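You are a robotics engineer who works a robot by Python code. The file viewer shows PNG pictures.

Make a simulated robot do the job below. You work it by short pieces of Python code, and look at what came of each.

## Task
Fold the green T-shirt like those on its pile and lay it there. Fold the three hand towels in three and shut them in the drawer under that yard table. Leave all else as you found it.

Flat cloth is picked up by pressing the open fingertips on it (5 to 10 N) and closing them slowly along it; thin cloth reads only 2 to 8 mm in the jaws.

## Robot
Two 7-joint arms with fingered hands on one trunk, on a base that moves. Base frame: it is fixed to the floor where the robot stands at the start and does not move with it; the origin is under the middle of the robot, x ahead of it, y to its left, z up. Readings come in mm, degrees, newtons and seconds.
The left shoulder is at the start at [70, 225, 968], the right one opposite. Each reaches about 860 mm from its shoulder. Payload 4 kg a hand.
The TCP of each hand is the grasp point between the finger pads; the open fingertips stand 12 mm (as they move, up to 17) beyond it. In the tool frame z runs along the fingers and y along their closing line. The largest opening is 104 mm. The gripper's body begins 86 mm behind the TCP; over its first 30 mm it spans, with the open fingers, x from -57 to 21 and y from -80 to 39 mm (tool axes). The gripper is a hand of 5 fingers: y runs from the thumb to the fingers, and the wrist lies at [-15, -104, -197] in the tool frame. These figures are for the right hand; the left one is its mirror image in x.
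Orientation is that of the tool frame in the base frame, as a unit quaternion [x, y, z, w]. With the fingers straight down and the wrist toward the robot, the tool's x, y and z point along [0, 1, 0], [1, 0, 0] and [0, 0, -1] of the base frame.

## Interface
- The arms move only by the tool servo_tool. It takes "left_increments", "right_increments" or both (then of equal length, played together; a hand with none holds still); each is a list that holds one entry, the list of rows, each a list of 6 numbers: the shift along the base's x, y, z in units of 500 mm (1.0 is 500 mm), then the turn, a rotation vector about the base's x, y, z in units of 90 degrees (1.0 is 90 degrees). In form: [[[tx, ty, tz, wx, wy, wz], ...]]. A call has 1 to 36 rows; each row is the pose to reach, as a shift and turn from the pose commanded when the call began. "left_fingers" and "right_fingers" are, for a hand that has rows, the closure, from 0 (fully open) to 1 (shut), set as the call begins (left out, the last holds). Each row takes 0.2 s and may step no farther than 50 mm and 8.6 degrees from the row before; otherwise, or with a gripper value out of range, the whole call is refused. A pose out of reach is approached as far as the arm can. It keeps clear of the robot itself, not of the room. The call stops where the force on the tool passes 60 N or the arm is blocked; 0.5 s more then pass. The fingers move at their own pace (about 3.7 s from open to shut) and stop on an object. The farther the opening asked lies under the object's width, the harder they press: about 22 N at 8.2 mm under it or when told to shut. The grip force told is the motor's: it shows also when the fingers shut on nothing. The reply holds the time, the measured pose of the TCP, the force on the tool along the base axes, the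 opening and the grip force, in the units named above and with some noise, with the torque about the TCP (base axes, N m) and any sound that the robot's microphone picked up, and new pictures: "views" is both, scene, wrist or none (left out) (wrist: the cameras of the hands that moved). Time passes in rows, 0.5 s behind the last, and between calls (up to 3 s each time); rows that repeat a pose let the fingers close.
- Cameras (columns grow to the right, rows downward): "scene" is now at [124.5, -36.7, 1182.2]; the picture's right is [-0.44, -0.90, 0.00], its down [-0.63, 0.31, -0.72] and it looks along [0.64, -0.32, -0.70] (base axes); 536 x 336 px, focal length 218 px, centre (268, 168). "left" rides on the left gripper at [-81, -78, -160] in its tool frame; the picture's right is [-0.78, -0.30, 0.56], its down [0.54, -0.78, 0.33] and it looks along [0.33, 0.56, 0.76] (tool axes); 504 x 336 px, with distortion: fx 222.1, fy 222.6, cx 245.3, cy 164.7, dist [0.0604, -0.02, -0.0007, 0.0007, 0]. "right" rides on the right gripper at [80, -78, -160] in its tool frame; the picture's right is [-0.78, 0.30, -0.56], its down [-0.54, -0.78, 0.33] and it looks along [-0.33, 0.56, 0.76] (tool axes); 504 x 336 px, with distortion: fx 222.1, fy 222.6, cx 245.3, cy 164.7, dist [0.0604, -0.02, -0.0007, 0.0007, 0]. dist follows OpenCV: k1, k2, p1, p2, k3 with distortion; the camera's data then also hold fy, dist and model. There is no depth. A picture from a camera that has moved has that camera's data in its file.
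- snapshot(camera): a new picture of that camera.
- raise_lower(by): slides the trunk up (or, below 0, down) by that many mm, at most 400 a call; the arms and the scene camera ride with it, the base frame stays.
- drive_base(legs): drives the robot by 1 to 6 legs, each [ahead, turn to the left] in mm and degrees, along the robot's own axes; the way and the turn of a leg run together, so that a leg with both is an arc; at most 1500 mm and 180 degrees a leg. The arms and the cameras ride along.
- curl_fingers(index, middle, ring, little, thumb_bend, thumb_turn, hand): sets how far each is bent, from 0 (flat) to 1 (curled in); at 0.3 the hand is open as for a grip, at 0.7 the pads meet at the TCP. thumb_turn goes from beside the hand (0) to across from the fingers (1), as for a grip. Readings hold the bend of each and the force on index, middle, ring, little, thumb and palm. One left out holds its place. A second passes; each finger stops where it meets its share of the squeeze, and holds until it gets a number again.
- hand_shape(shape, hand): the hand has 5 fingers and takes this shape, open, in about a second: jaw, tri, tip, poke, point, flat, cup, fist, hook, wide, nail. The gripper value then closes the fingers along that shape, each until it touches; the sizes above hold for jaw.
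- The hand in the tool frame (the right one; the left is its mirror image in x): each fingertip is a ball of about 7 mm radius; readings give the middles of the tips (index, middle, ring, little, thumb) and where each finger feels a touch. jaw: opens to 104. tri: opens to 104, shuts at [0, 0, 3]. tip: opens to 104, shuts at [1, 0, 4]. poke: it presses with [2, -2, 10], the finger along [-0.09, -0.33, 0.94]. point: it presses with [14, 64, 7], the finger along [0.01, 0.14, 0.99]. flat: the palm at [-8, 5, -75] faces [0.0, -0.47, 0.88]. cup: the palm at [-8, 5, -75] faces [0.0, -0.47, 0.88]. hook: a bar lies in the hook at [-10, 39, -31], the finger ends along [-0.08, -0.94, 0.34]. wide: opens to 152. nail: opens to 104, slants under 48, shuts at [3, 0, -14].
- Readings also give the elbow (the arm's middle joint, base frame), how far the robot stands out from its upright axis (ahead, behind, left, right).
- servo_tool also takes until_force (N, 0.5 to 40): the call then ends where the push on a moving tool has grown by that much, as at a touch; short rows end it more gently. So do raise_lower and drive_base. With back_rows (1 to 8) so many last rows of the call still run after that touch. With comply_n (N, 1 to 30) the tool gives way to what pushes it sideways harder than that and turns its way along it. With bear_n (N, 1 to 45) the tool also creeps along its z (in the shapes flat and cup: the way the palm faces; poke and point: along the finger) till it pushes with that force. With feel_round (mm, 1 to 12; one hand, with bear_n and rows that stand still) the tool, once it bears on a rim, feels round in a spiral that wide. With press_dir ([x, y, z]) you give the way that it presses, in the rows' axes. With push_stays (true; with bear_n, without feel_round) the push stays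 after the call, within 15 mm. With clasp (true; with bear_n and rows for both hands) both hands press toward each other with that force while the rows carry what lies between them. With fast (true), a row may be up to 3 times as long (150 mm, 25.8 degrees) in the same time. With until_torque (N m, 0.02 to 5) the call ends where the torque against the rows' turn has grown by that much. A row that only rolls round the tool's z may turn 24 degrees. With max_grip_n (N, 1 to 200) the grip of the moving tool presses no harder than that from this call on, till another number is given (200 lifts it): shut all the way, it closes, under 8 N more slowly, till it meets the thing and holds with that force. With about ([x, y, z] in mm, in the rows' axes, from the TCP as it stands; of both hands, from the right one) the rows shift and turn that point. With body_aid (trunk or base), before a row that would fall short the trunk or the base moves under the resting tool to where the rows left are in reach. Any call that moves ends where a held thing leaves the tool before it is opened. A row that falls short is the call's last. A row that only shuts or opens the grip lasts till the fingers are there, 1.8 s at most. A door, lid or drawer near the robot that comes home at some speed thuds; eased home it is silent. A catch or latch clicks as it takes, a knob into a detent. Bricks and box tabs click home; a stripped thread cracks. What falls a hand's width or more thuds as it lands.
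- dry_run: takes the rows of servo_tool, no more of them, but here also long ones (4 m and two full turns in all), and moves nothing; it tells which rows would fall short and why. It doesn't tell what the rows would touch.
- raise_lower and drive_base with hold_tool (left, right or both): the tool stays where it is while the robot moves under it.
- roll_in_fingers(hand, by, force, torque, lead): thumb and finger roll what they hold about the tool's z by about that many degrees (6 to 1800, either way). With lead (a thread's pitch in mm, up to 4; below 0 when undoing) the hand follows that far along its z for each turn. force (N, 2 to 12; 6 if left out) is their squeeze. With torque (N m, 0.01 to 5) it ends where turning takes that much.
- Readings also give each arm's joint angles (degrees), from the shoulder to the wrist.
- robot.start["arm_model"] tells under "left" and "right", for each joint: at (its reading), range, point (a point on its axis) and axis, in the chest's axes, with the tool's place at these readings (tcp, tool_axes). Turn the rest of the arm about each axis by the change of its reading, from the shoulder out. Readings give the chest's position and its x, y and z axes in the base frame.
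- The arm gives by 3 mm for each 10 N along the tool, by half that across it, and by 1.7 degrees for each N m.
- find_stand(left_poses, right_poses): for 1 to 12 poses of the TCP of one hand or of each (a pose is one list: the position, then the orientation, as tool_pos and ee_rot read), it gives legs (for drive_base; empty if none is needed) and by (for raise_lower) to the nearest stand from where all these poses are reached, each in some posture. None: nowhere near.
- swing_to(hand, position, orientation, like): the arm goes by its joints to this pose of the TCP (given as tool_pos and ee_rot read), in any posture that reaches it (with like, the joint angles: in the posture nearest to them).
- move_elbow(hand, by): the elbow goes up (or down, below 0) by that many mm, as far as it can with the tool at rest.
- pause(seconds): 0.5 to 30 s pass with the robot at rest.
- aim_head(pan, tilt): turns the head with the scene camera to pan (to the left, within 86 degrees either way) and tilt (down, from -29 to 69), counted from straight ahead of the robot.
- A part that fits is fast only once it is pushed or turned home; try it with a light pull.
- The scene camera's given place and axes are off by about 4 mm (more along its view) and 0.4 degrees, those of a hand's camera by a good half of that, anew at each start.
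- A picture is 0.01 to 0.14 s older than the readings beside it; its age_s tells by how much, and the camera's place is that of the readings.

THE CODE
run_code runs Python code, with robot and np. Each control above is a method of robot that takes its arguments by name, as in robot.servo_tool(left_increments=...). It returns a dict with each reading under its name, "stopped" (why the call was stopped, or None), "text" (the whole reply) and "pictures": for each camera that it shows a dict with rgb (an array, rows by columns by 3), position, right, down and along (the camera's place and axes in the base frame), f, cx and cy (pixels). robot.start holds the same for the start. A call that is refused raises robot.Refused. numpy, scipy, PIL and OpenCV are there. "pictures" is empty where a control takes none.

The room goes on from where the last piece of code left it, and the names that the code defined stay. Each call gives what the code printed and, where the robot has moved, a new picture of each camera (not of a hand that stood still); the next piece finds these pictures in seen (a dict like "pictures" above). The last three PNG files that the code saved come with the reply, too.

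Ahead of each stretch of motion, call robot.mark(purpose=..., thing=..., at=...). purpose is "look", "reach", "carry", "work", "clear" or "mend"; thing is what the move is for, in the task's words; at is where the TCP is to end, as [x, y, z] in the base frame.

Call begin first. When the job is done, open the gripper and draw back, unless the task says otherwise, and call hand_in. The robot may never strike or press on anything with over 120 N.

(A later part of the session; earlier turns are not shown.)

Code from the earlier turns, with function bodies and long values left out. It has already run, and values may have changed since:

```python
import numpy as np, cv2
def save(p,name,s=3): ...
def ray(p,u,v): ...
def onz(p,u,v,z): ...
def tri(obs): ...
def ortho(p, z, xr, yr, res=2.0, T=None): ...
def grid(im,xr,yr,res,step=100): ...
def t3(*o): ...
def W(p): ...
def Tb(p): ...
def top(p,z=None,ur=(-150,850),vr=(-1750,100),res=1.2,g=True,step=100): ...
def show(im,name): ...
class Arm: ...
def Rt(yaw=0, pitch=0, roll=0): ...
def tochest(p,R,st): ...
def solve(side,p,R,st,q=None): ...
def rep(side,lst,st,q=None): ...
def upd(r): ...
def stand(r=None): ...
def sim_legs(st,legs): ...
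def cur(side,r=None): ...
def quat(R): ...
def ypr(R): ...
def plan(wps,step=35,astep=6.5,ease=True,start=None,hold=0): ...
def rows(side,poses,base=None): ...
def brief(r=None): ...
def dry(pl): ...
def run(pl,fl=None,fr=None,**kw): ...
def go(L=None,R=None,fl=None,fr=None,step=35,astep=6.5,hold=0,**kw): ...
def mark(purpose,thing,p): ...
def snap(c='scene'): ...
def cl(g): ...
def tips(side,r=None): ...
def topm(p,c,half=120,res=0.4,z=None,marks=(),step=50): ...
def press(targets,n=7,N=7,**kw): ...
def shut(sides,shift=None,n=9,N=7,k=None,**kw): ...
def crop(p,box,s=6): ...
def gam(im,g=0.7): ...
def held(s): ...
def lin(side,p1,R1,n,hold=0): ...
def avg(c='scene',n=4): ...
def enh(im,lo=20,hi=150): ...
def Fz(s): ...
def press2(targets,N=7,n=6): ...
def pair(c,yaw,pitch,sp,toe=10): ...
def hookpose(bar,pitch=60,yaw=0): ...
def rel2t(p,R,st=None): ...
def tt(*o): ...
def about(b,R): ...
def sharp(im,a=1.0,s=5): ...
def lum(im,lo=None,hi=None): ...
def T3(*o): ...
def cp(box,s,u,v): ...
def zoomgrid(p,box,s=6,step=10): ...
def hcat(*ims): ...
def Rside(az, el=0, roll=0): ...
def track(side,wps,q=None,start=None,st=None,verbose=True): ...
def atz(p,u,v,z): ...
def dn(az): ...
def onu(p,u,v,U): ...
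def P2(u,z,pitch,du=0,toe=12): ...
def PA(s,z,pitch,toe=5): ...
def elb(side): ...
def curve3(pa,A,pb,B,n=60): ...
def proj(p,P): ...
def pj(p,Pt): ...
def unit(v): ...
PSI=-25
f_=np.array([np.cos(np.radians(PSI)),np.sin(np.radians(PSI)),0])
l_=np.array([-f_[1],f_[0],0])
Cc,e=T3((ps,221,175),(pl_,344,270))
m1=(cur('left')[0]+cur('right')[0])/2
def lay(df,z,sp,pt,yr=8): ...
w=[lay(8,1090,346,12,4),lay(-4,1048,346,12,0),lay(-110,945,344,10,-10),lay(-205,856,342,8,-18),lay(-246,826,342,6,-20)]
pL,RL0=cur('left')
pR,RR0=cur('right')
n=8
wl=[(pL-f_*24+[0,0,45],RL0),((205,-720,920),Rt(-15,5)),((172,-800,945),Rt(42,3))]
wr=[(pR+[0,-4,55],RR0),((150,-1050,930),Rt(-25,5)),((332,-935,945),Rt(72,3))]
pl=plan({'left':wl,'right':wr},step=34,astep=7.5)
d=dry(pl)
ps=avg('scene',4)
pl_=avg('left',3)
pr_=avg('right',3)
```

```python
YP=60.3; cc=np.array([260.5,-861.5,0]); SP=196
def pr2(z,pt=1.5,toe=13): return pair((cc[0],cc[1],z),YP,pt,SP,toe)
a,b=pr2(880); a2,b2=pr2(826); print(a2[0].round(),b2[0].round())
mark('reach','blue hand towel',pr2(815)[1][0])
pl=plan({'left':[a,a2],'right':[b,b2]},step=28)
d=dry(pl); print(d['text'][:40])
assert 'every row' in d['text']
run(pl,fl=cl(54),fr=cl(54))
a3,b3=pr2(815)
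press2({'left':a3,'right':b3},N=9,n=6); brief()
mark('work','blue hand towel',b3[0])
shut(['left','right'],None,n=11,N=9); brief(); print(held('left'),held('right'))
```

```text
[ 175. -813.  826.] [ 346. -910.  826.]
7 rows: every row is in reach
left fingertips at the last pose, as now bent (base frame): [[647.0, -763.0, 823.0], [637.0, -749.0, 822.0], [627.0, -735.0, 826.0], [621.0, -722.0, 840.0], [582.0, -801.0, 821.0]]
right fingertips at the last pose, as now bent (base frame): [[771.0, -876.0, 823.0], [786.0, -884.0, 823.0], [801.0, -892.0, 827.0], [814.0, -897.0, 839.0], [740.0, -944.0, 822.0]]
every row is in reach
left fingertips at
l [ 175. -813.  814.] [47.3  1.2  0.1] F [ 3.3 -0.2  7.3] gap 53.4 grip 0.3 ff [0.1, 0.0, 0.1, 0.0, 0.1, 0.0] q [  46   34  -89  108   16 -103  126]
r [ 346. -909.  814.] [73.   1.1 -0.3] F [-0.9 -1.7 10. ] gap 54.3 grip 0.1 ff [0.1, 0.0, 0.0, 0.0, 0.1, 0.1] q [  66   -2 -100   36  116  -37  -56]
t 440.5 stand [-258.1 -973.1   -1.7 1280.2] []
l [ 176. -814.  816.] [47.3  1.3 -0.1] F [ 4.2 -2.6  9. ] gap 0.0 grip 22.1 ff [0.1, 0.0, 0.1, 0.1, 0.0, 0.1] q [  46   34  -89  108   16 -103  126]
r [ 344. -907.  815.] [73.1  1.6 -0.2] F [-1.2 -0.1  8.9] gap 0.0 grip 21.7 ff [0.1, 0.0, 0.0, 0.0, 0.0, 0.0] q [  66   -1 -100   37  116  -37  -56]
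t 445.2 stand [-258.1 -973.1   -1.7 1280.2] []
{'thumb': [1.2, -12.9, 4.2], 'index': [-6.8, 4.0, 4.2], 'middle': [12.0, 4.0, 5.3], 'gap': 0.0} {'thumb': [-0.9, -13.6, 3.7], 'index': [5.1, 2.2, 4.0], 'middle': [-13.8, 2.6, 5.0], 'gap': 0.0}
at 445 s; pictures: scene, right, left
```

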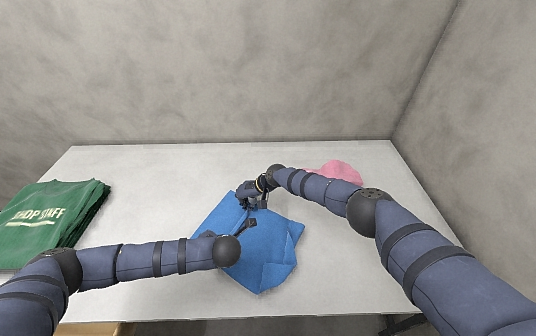

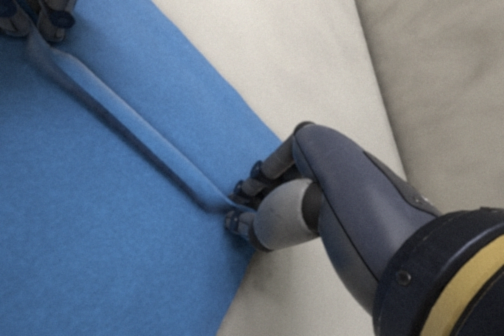

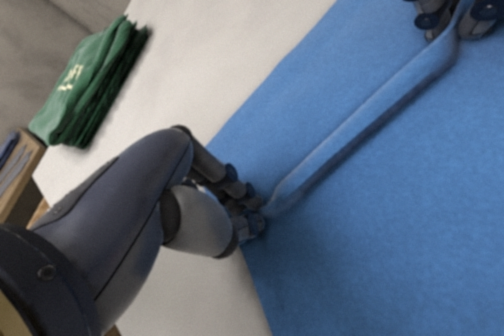

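```python
w=[pair((262,-862,870),57,2,195,13),pair((268,-885,980),42,4,195,13),pair((268,-935,1090),22,6,195,14),pair((252,-995,1160),-1.7,8,195,14)]
track('left',[a for a,b in w]); track('right',[b for a,b in w])
mark('carry','blue hand towel',w[-1][1][0])
pl=plan({'left':[a for a,b in w],'right':[b for a,b in w]},step=28,astep=6)
d=dry(pl); print(d['text'][:40])
assert 'every row' in d['text']
run(pl); brief(); print(held('left'),held('right'))
ps=avg('scene',1); show(zoomgrid(ps,(195,130,375,280),6),'s.png')
```

```text
l worst 0 q [ 98  44 -87 124  58 -77  71] elbow [319. 439.  38.]
   r worst 0 q [102  46 -92 125  59 -73  71] elbow [ 306. -450.   52.]
17 rows: every row is in reach
left fingertips at the last pose, as now bent (base frame): [[673.0, -886.0, 1153.0], [682.0, -869.0, 1152.0], [685.0, -853.0, 1156.0], [692.0, -839.0, 1168.0], [661.0, -872.0, 1150.0]]
right fingertips at the last pose, as now bent (base frame): [[628.0, -1066.0, 1151.0], [629.0, -1085.0, 1150.0], [626.0, -1099.0, 1155.0], [626.0, -1113.0, 1167.0], [611.0, -1072.0, 1149.0]]
every row is in reach
left fingertips at
l [ 253. -896. 1157.] [-15.9   8.    0.2] F [ 0.9 -2.1  2.4] gap 0.0 grip 22.0 ff [0.0, 0.0, 0.0, 0.1, 0.0, 0.0] q [ 82  42 -69 124  52 -87  63]
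r [  250. -1094.  1155.] [12.   8.1  0.3] F [ 0.   4.6 -1. ] gap 0.0 grip 21.8 ff [0.0, 0.0, 0.1, 0.0, 0.0, 0.0] q [ 126   41 -121  124   63  -55   81]
t 449.1 stand [-258.1 -973.1   -1.7 1280.3] []
{'thumb': [-3.7, -13.0, 3.5], 'index': [-7.4, 5.1, 5.1], 'middle': [8.7, 4.0, 5.9], 'gap': 0.0} {'thumb': [-1.2, -11.6, 2.8], 'index': [4.7, 3.3, 4.4], 'middle': [-13.8, 2.6, 5.0], 'gap': 0.0}
at 450 s; pictures: scene, right, left, s.png
```

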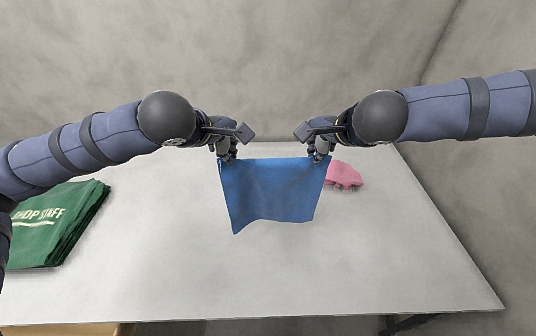

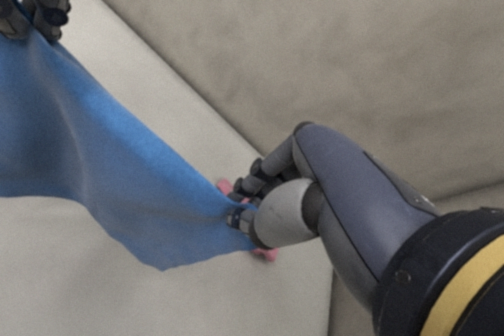

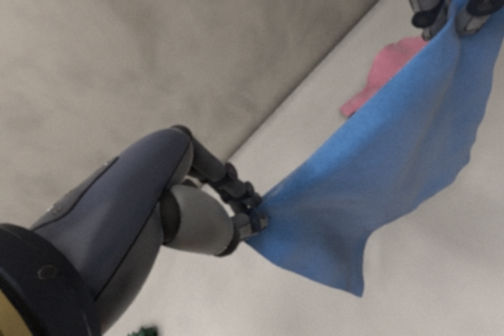

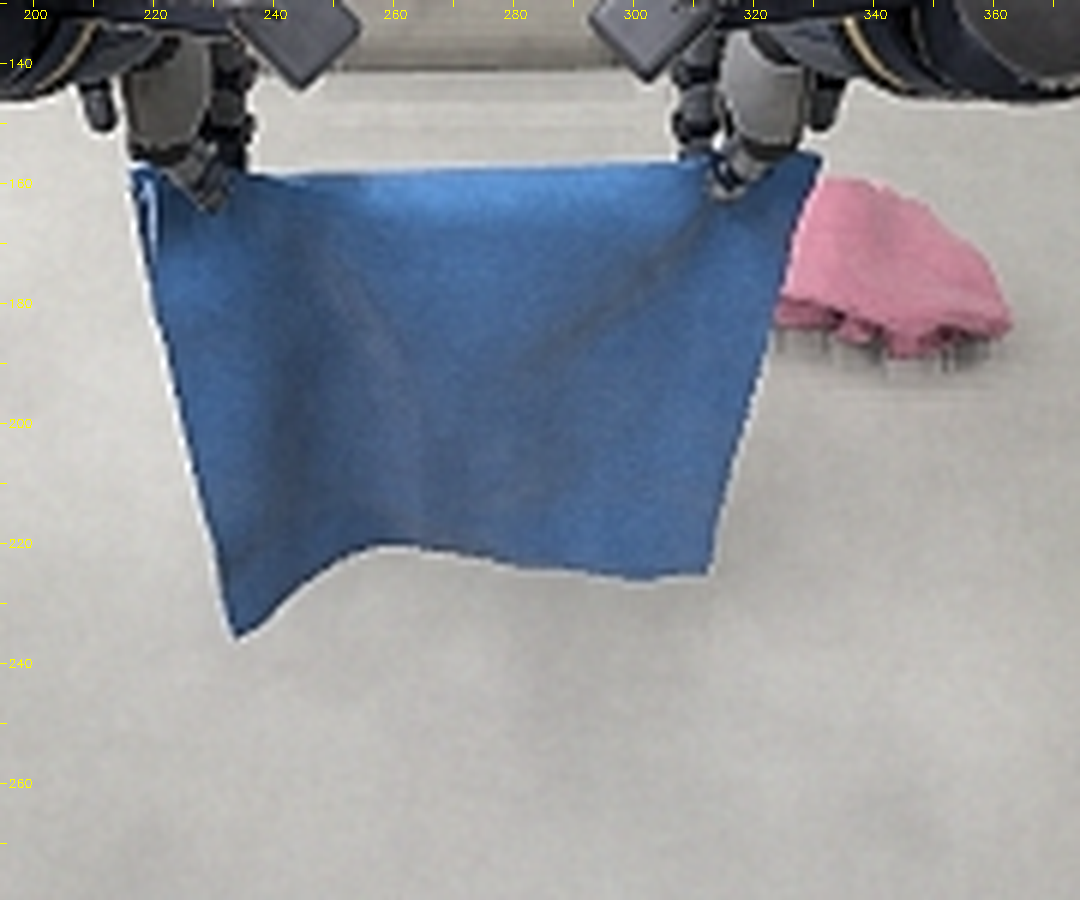

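```python
mark('carry','blue hand towel',(-187,-400,1155))
r=upd(robot.drive_base(legs=[[92,92]])); brief()
```

```text
l [-287. -401. 1156.] [75.6  8.1  0.2] F [1.2 1.6 1.3] gap 0.0 grip 21.6 ff [0.0, 0.1, 0.1, 0.0, 0.0, 0.0] q [ 82  41 -69 124  52 -87  63]
r [ -89. -401. 1154.] [ 1.035e+02  8.000e+00 -1.000e-01] F [-2.3  0.5  0.9] gap 0.0 grip 22.1 ff [0.0, 0.0, 0.1, 0.0, 0.0, 0.0] q [ 126   41 -121  124   63  -55   81]
t 456.0 stand [-205.  -912.6   89.6 1280.3] []
at 456 s; pictures: scene, right, left
```

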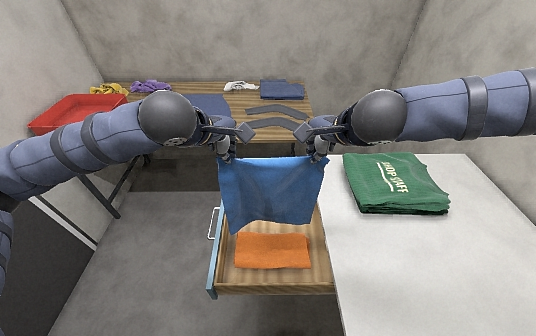

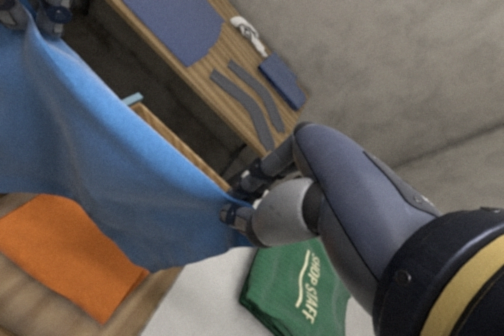

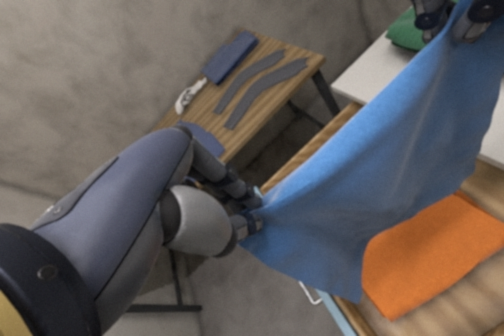

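```python
ps=avg('scene',4); pl_=avg('left',2); pr_=avg('right',2)
show(zoomgrid(ps,(195,140,375,310),6),'a.png')
save(pl_,'l.png',2); save(pr_,'r.png',2)
```

```text
at 456 s; pictures: a.png, l.png, r.png
```

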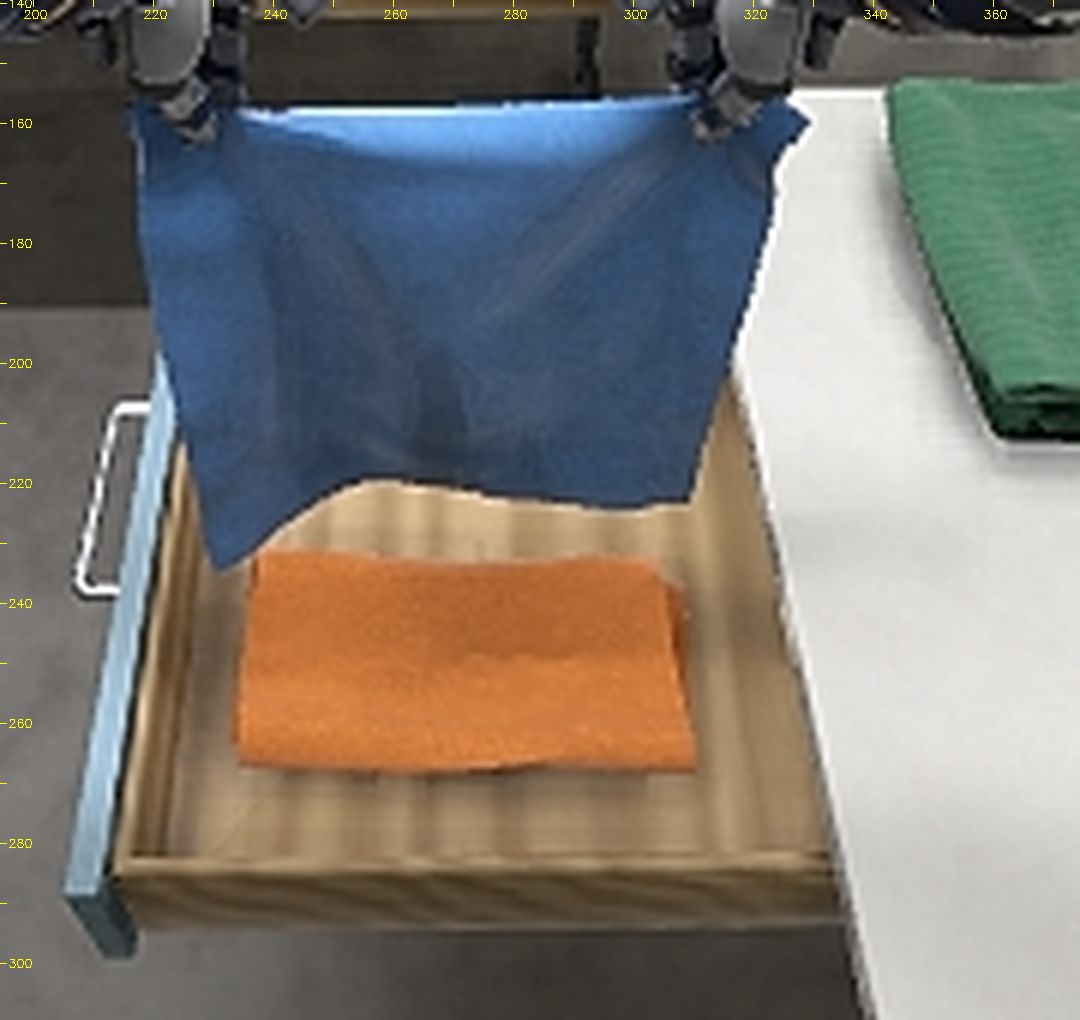

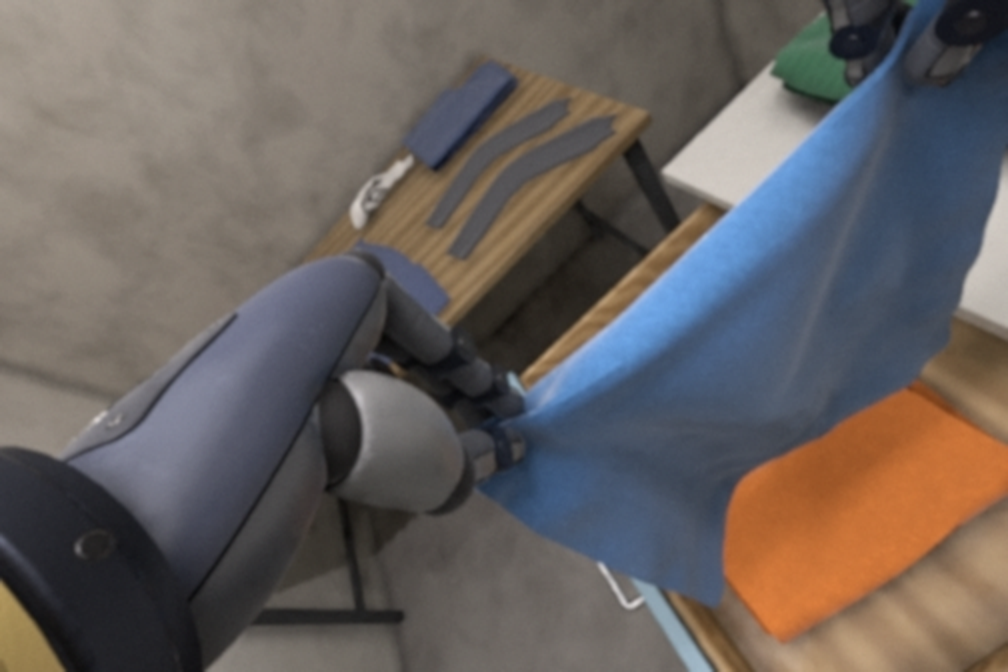

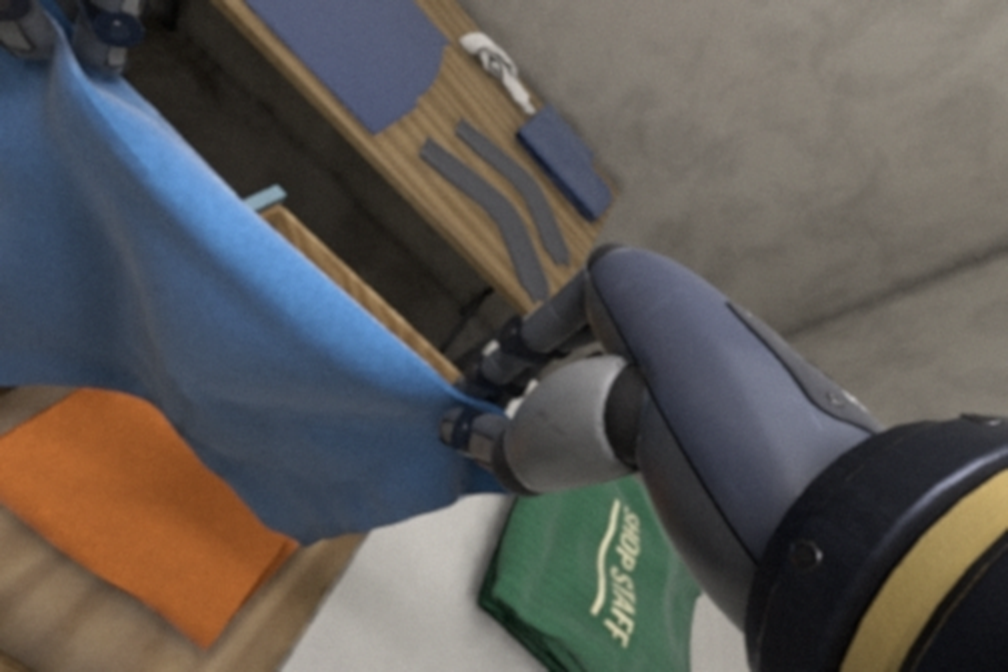

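```python
print(T3((ps,230.5,234.5),(pl_,359.5,304)))
print(T3((ps,309.5,222.7),(pl_,474.5,170),(pr_,151.5,272.5)))
print(T3((ps,258,219.3),(pl_,374,236),(pr_,70,198)))
for u,v,z in [(234.3,266.8,685),(310.3,268,683),(237.5,231.5,696),(304,233.5,695),(330,280,801),(323,230,801)]: print(Tb(onz(ps,u,v,z)).round())
```

```text
(array([-311.3, -456. ,  882.5]), [[-0.7, -0.1], [1.2, -0.7]])
(array([ -61.1, -410.7,  871.5]), [[-0.2, -0.4], [-1.2, 1.1], [0.7, 1.6]])
(array([-229.5, -403.4,  887.9]), [[-0.9, -1.2], [-0.2, 1.8], [1.9, 3.4]])
[-317. -477.  685.]
[ -43. -484.  683.]
[-316. -344.  696.]
[ -50. -355.  695.]
[ -12. -563.  801.]
[  -2. -400.  801.]
at 456 s; pictures: none, as the robot has not moved
```

```python
SP=195
mark('carry','blue hand towel',(-180,-497,840))
w=[pair((-180,-330,1040),90,8,SP,14),pair((-178,-324,982),90,8,SP,14),pair((-178,-362,961),90,8,SP,14),pair((-179,-430,903),90,6,SP,14),pair((-180,-497,840),90,4,SP,14)]
pl=plan({'left':[a for a,b in w],'right':[b for a,b in w]},step=20)
d=dry(pl); print(d['text'][:40])
assert 'every row' in d['text']
run(pl); brief()
ps=avg('scene',3); pl_=avg('left',2); pr_=avg('right',2)
show(zoomgrid(ps,(195,190,375,310),6),'a.png')
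save(pl_,'l.png',2); save(pr_,'r.png',2)
```

```text
23 rows: every row is in reach
left fingertips at the last pose, as now bent (base frame): [[246.0, -374.0, 835.0], [231.0, -365.0, 834.0], [212.0, -362.0, 840.0], [199.0, -355.0, 852.0], [231.0, -384.0, 836.0]]
right fingertips at the last pose, as now bent (base frame): [[421.0, -411.0, 835.0], [435.0, -412.0, 834.0], [456.0, -415.0, 840.0], [470.0, -413.0, 852.0], [422.0, -427.0, 836.0]]
every row is in reach
left fingertips at
l [-277. -497.  839.] [75.8  4.1  0. ] F [0.5 1.1 1.2] gap 0.0 grip 21.4 ff [0.0, 0.0, 0.0, 0.0, 0.1, 0.0] q [ 43  40 -90 119   3 -70  79]
r [ -83. -497.  840.] [1.039e+02 4.000e+00 1.000e-01] F [-1.3  2.4  0.4] gap 0.0 grip 21.7 ff [0.0, 0.0, 0.0, 0.0, 0.1, 0.0] q [  73   40 -125  120    4  -63  104]
t 461.5 stand [-205.  -912.6   89.6 1280.7] []
at 462 s; pictures: scene, right, left, a.png, l.png, r.png
```

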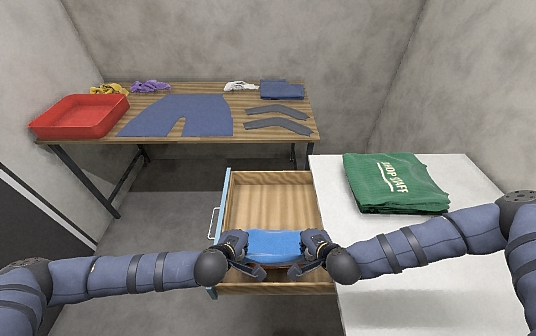

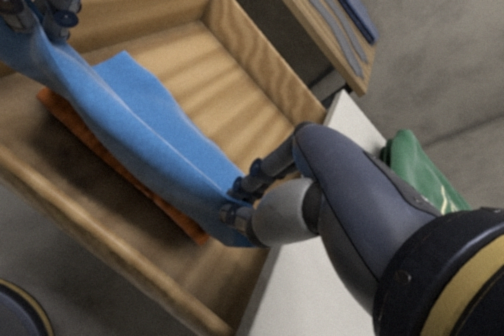

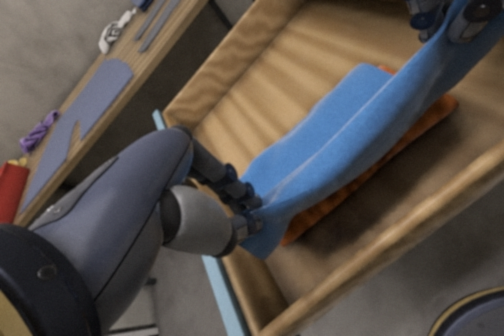

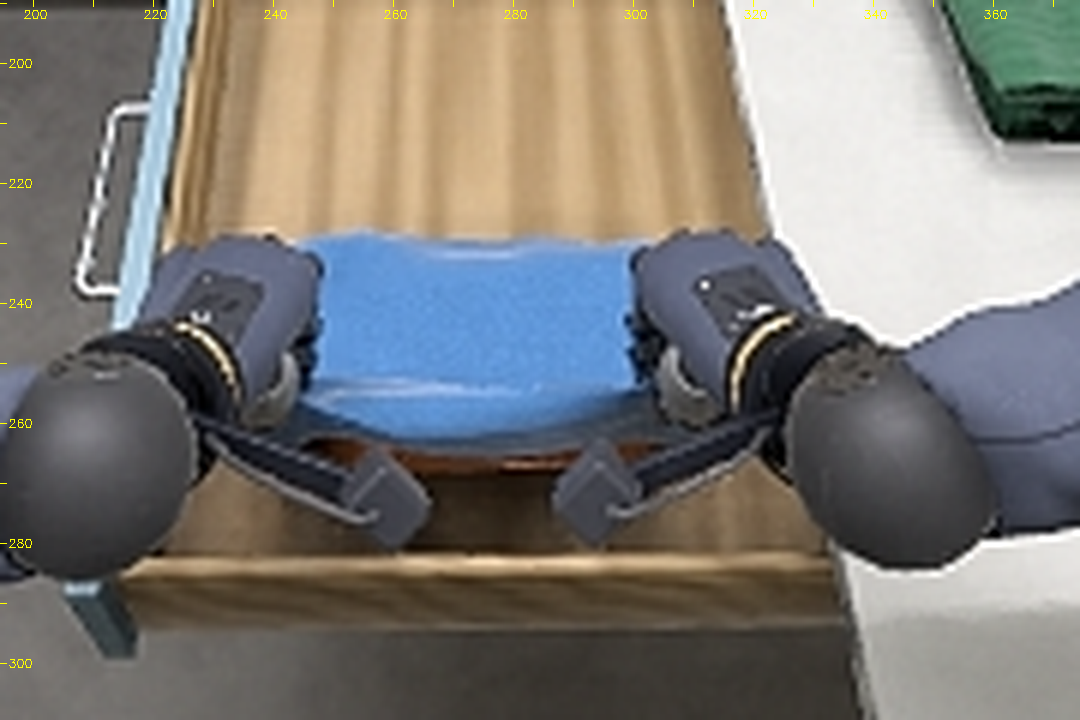

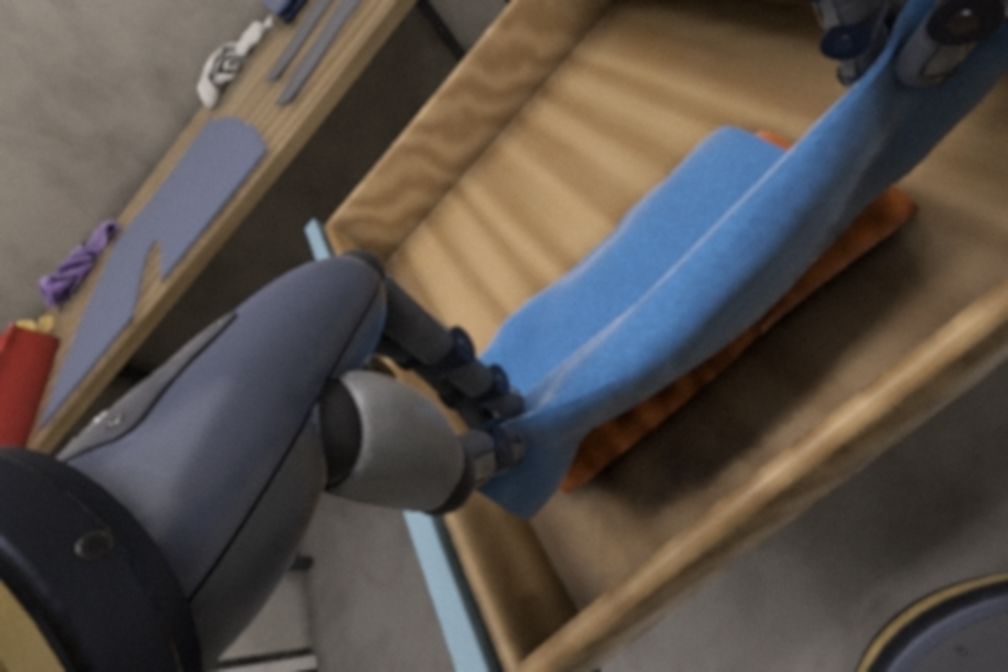

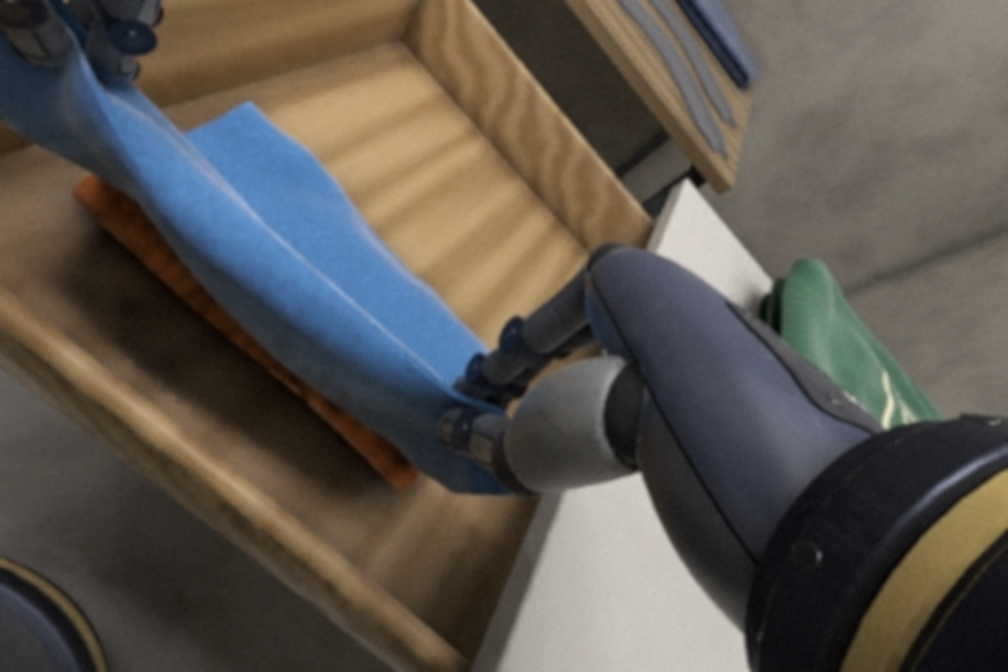

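```python
for u,v in [(255,228),(275,231),(290,229),(300,229.5)]: print(Tb(onz(ps,u,v,698)).round())
print(Tb(onz(pr_,124,50.5,700)).round(),Tb(onz(pl_,361,63,698)).round())
for u,v in [(155,76),(172,95),(200,130),(235,166)]: print('R',Tb(onz(pr_,u,v,698)).round())
for u,v in [(255,157),(280,139),(305,116),(335,88)]: print('L',Tb(onz(pl_,u,v,698)).round())
print('orange near corners',T3((pl_,282,246),(pr_,37,96)),T3((pl_,459,103),(pr_,202,245)))
```

```text
[-246. -330.  698.]
[-166. -344.  698.]
[-105. -336.  698.]
[ -65. -339.  698.]
[-329. -343.  700.] [ -48. -350.  698.]
R [-277. -332.  698.]
R [-238. -335.  698.]
R [-166. -346.  698.]
R [ -80. -348.  698.]
L [-269. -330.  698.]
L [-215. -342.  698.]
L [-160. -345.  698.]
L [ -98. -348.  698.]
orange near corners (array([-326.6, -472.4,  671.2]), [[0.0, 0.0], [0.1, -0.0]]) (array([ -46.6, -486.7,  687. ]), [[-1.0, -0.7], [-0.7, 0.8]])
at 462 s; pictures: none, as the robot has not moved
```

```python
mark('work','blue hand towel',(-186,-368,731))
w=[pair((-181,-488,821),90,1,SP,14),pair((-183,-472,799),90,-4,SP,14),pair((-185,-434,764),90,-14,SP,15),pair((-186,-394,739),90,-23,SP,16),pair((-186,-368,731),90,-27,SP,16.5)]
pl=plan({'left':[a for a,b in w],'right':[b for a,b in w]},step=16,astep=4)
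d=dry(pl); print(d['text'][:40])
assert 'every row' in d['text']
run(pl); brief()
ps=avg('scene',3); pl_=avg('left',2); pr_=avg('right',2)
show(zoomgrid(ps,(215,190,335,290),8),'a.png')
save(pl_,'l.png',2); save(pr_,'r.png',2)
```

```text
13 rows: every row is in reach
left fingertips at the last pose, as now bent (base frame): [[265.0, -249.0, 725.0], [251.0, -241.0, 724.0], [234.0, -234.0, 732.0], [224.0, -221.0, 742.0], [252.0, -257.0, 735.0]]
right fingertips at the last pose, as now bent (base frame): [[443.0, -287.0, 724.0], [457.0, -288.0, 724.0], [478.0, -287.0, 731.0], [491.0, -278.0, 741.0], [445.0, -301.0, 734.0]]
every row is in reach
left fingertips at
l [-283. -368.  732.] [ 73.6 -27.1  -0.4] F [ 1.5 -1.1  2.8] gap 0.0 grip 21.9 ff [0.0, 0.1, 0.0, 0.0, 0.0, 0.1] q [ 55  14 -88  53  60 -56  31]
r [ -89. -368.  731.] [106.5 -26.8   0.2] F [-2.3  1.1  0.3] gap 0.0 grip 21.7 ff [0.1, 0.1, 0.1, 0.1, 0.0, 0.1] q [  67   13 -116   54   82  -43   34]
t 465.3 stand [-205.  -912.6   89.6 1280.9] []
at 465 s; pictures: scene, right, left, a.png, l.png, r.png
```

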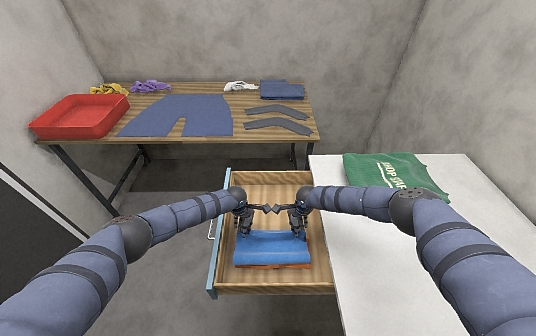

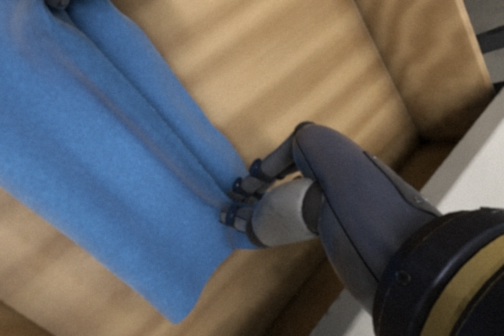

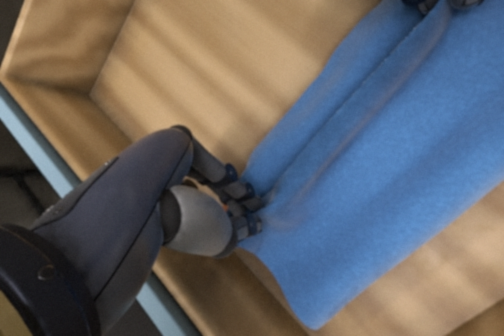

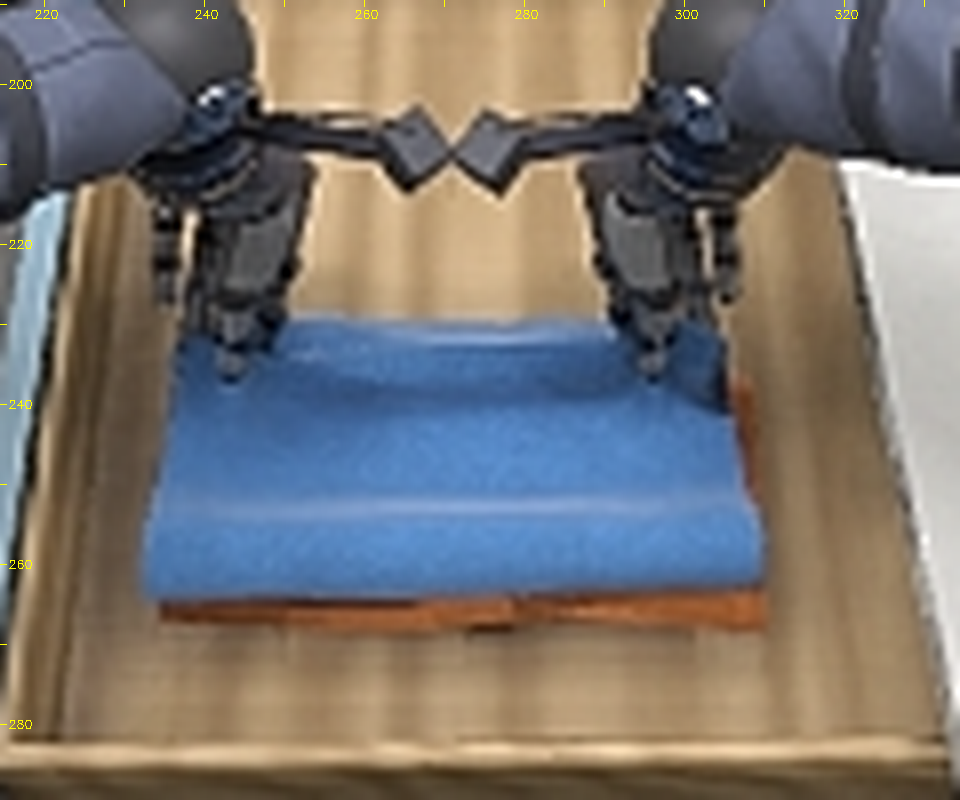

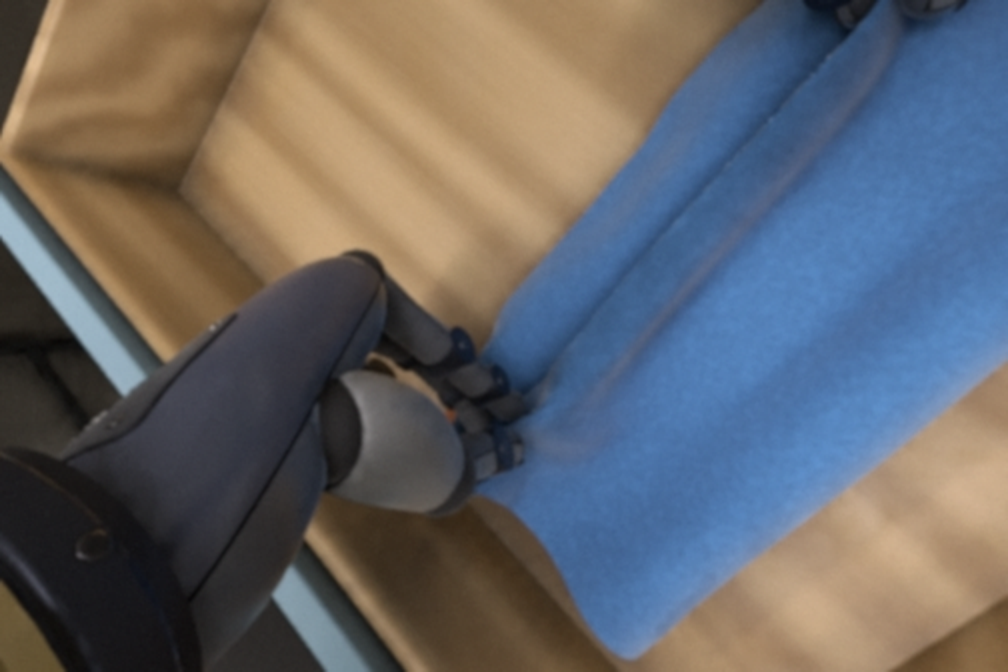

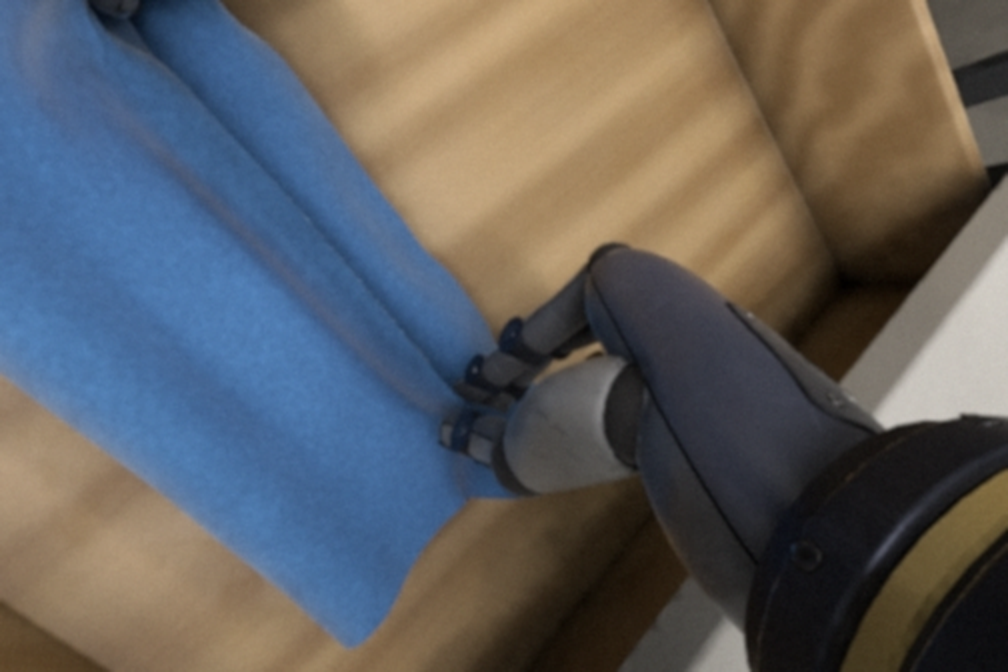

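```python
RL=Rt(71.5,-27); RR=Rt(108.5,-27)
a0=np.array([-284,-353,733.]); b0=np.array([-87,-355,733.])
mark('work','blue hand towel',b0)
go(L=[(a0,RL)],R=[(b0,RR)],step=8)
mark('clear','blue hand towel',(-85,-385,890))
n=9
pl={'left':[(a0+np.array([-3,2,14])*(i+1)/n,RL) for i in range(n)],'right':[(b0+np.array([3,2,14])*(i+1)/n,RR) for i in range(n)]}
run(pl,fl=cl(56),fr=cl(56)); brief()
ps=avg('scene',2); pl_=avg('left',2); pr_=avg('right',2)
show(zoomgrid(ps,(215,190,335,290),8),'a.png')
save(pl_,'l.png',2); save(pr_,'r.png',2)
```

```text
l [-288. -351.  748.] [ 71.6 -27.    0.1] F [0.7 0.5 3.2] gap 56.1 grip 0.1 ff [0.0, 0.0, 0.1, 0.0, 0.1, 0.0] q [ 56  13 -86  51  61 -58  26]
r [ -83. -353.  747.] [ 1.089e+02 -2.710e+01 -1.000e-01] F [-0.7  0.9 -0.9] gap 55.2 grip 0.1 ff [0.1, 0.0, 0.0, 0.0, 0.0, 0.0] q [  68   13 -114   52   84  -45   27]
t 468.7 stand [-205.  -912.6   89.6 1280.9] []
at 469 s; pictures: scene, right, left, a.png, l.png, r.png
```

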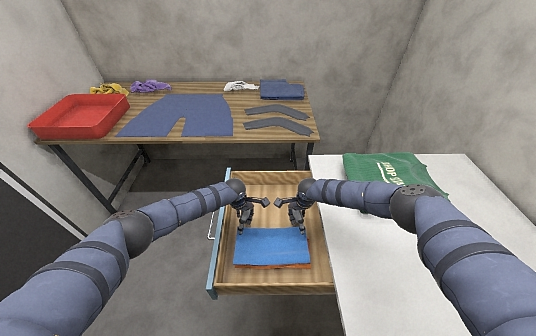

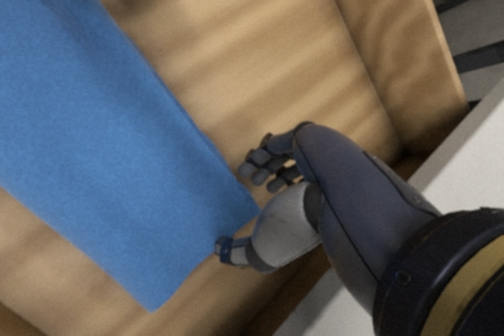

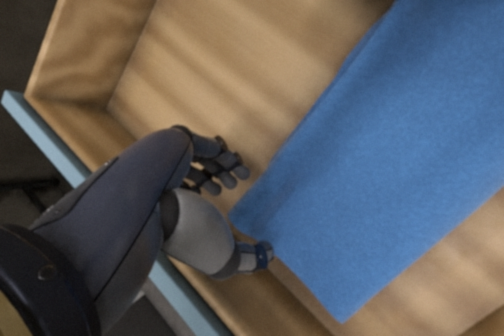

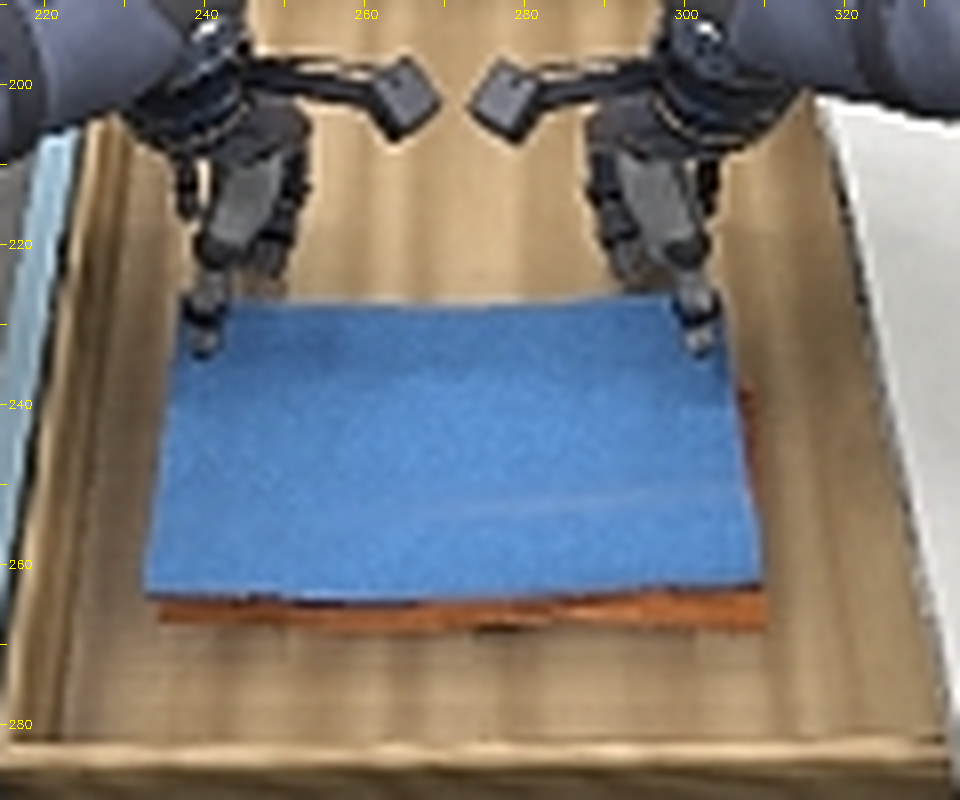

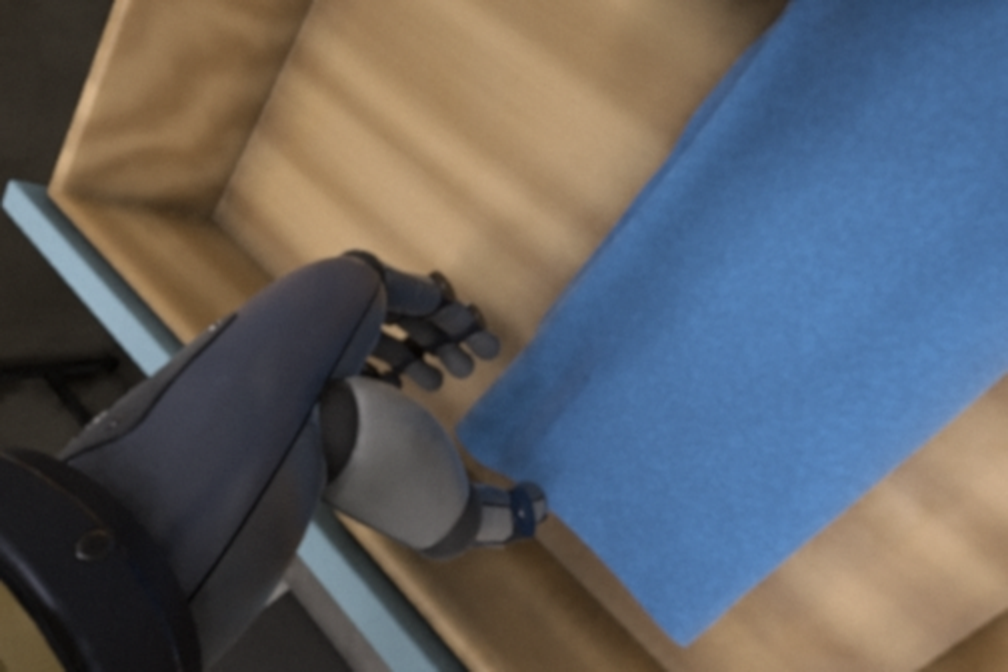

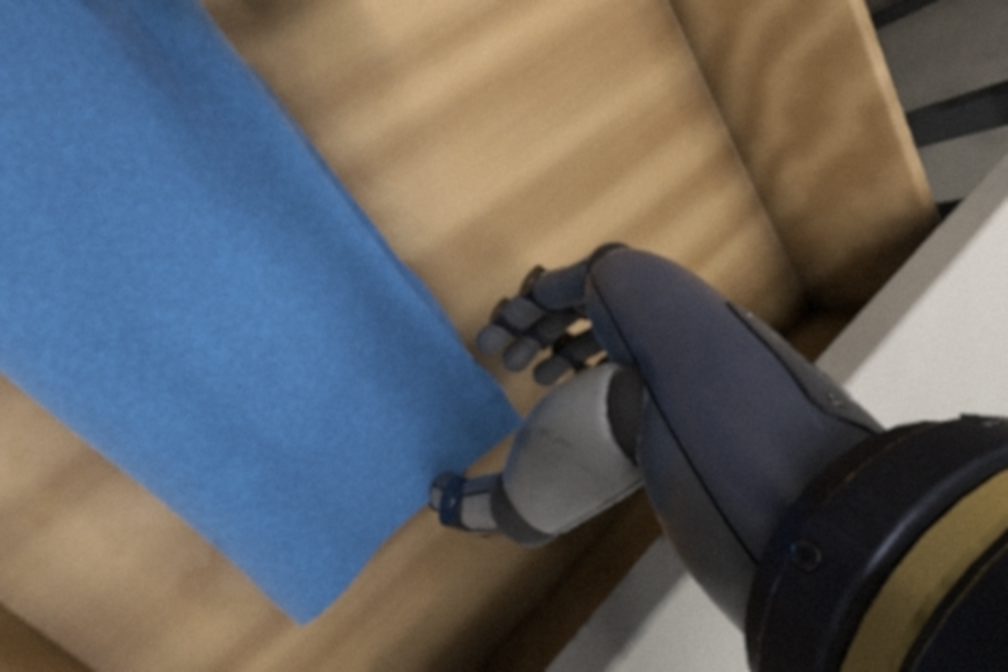

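```python
st=stand()
Lp=rel2t((440,215,1030-st[3]),Rt(-25,8)); Rp=rel2t((470,-260,1020-st[3]),Rt(0,4))
mark('clear','blue hand towel',Rp[0])
pl=plan({'left':[((-290,-351,800),Rt(71,-24)),((-305,-385,900),Rt(70,-10)),Lp],'right':[((-84,-353,800),Rt(108,-24)),((-80,-385,900),Rt(103,-10)),Rp]},step=36)
d=dry(pl); print(d['text'][:40])
assert 'every row' in d['text']
run(pl,fl=cl(40),fr=cl(56)); brief()
ps=avg('scene',4); pl_=avg('left',3); pr_=avg('right',3)
show(zoomgrid(ps,(215,200,335,290),8),'a.png')
show(zoomgrid(pl_,(320,65,504,235),6),'l.png'); show(zoomgrid(pr_,(0,90,160,275),6),'r.png')
```

```text
12 rows: every row is in reach
left fingertips at the last pose, as now bent (base frame): [[133.0, -295.0, 1031.0], [120.0, -285.0, 1031.0], [107.0, -274.0, 1035.0], [95.0, -264.0, 1047.0], [85.0, -347.0, 1022.0]]
right fingertips at the last pose, as now bent (base frame): [[579.0, -359.0, 1018.0], [596.0, -363.0, 1018.0], [612.0, -367.0, 1021.0], [626.0, -368.0, 1034.0], [569.0, -430.0, 1014.0]]
every row is in reach
left fingertips at
l [-417. -470. 1030.] [64.6  8.1  0.2] F [1.  1.9 1. ] gap 38.4 grip 0.0 ff [0.0, 0.0, 0.1, 0.0, 0.0, 0.0] q [ 65  77 -80 136  44 -50  48]
r [  58. -445. 1020.] [89.4  3.8 -0. ] F [0.  0.4 1.6] gap 55.2 grip 0.0 ff [0.1, 0.0, 0.1, 0.0, 0.1, 0.1] q [ 102   69 -119  132   39  -60   81]
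t 471.7 stand [-205.  -912.6   89.6 1280.7] []
at 472 s; pictures: scene, right, left, a.png, l.png, r.png
```

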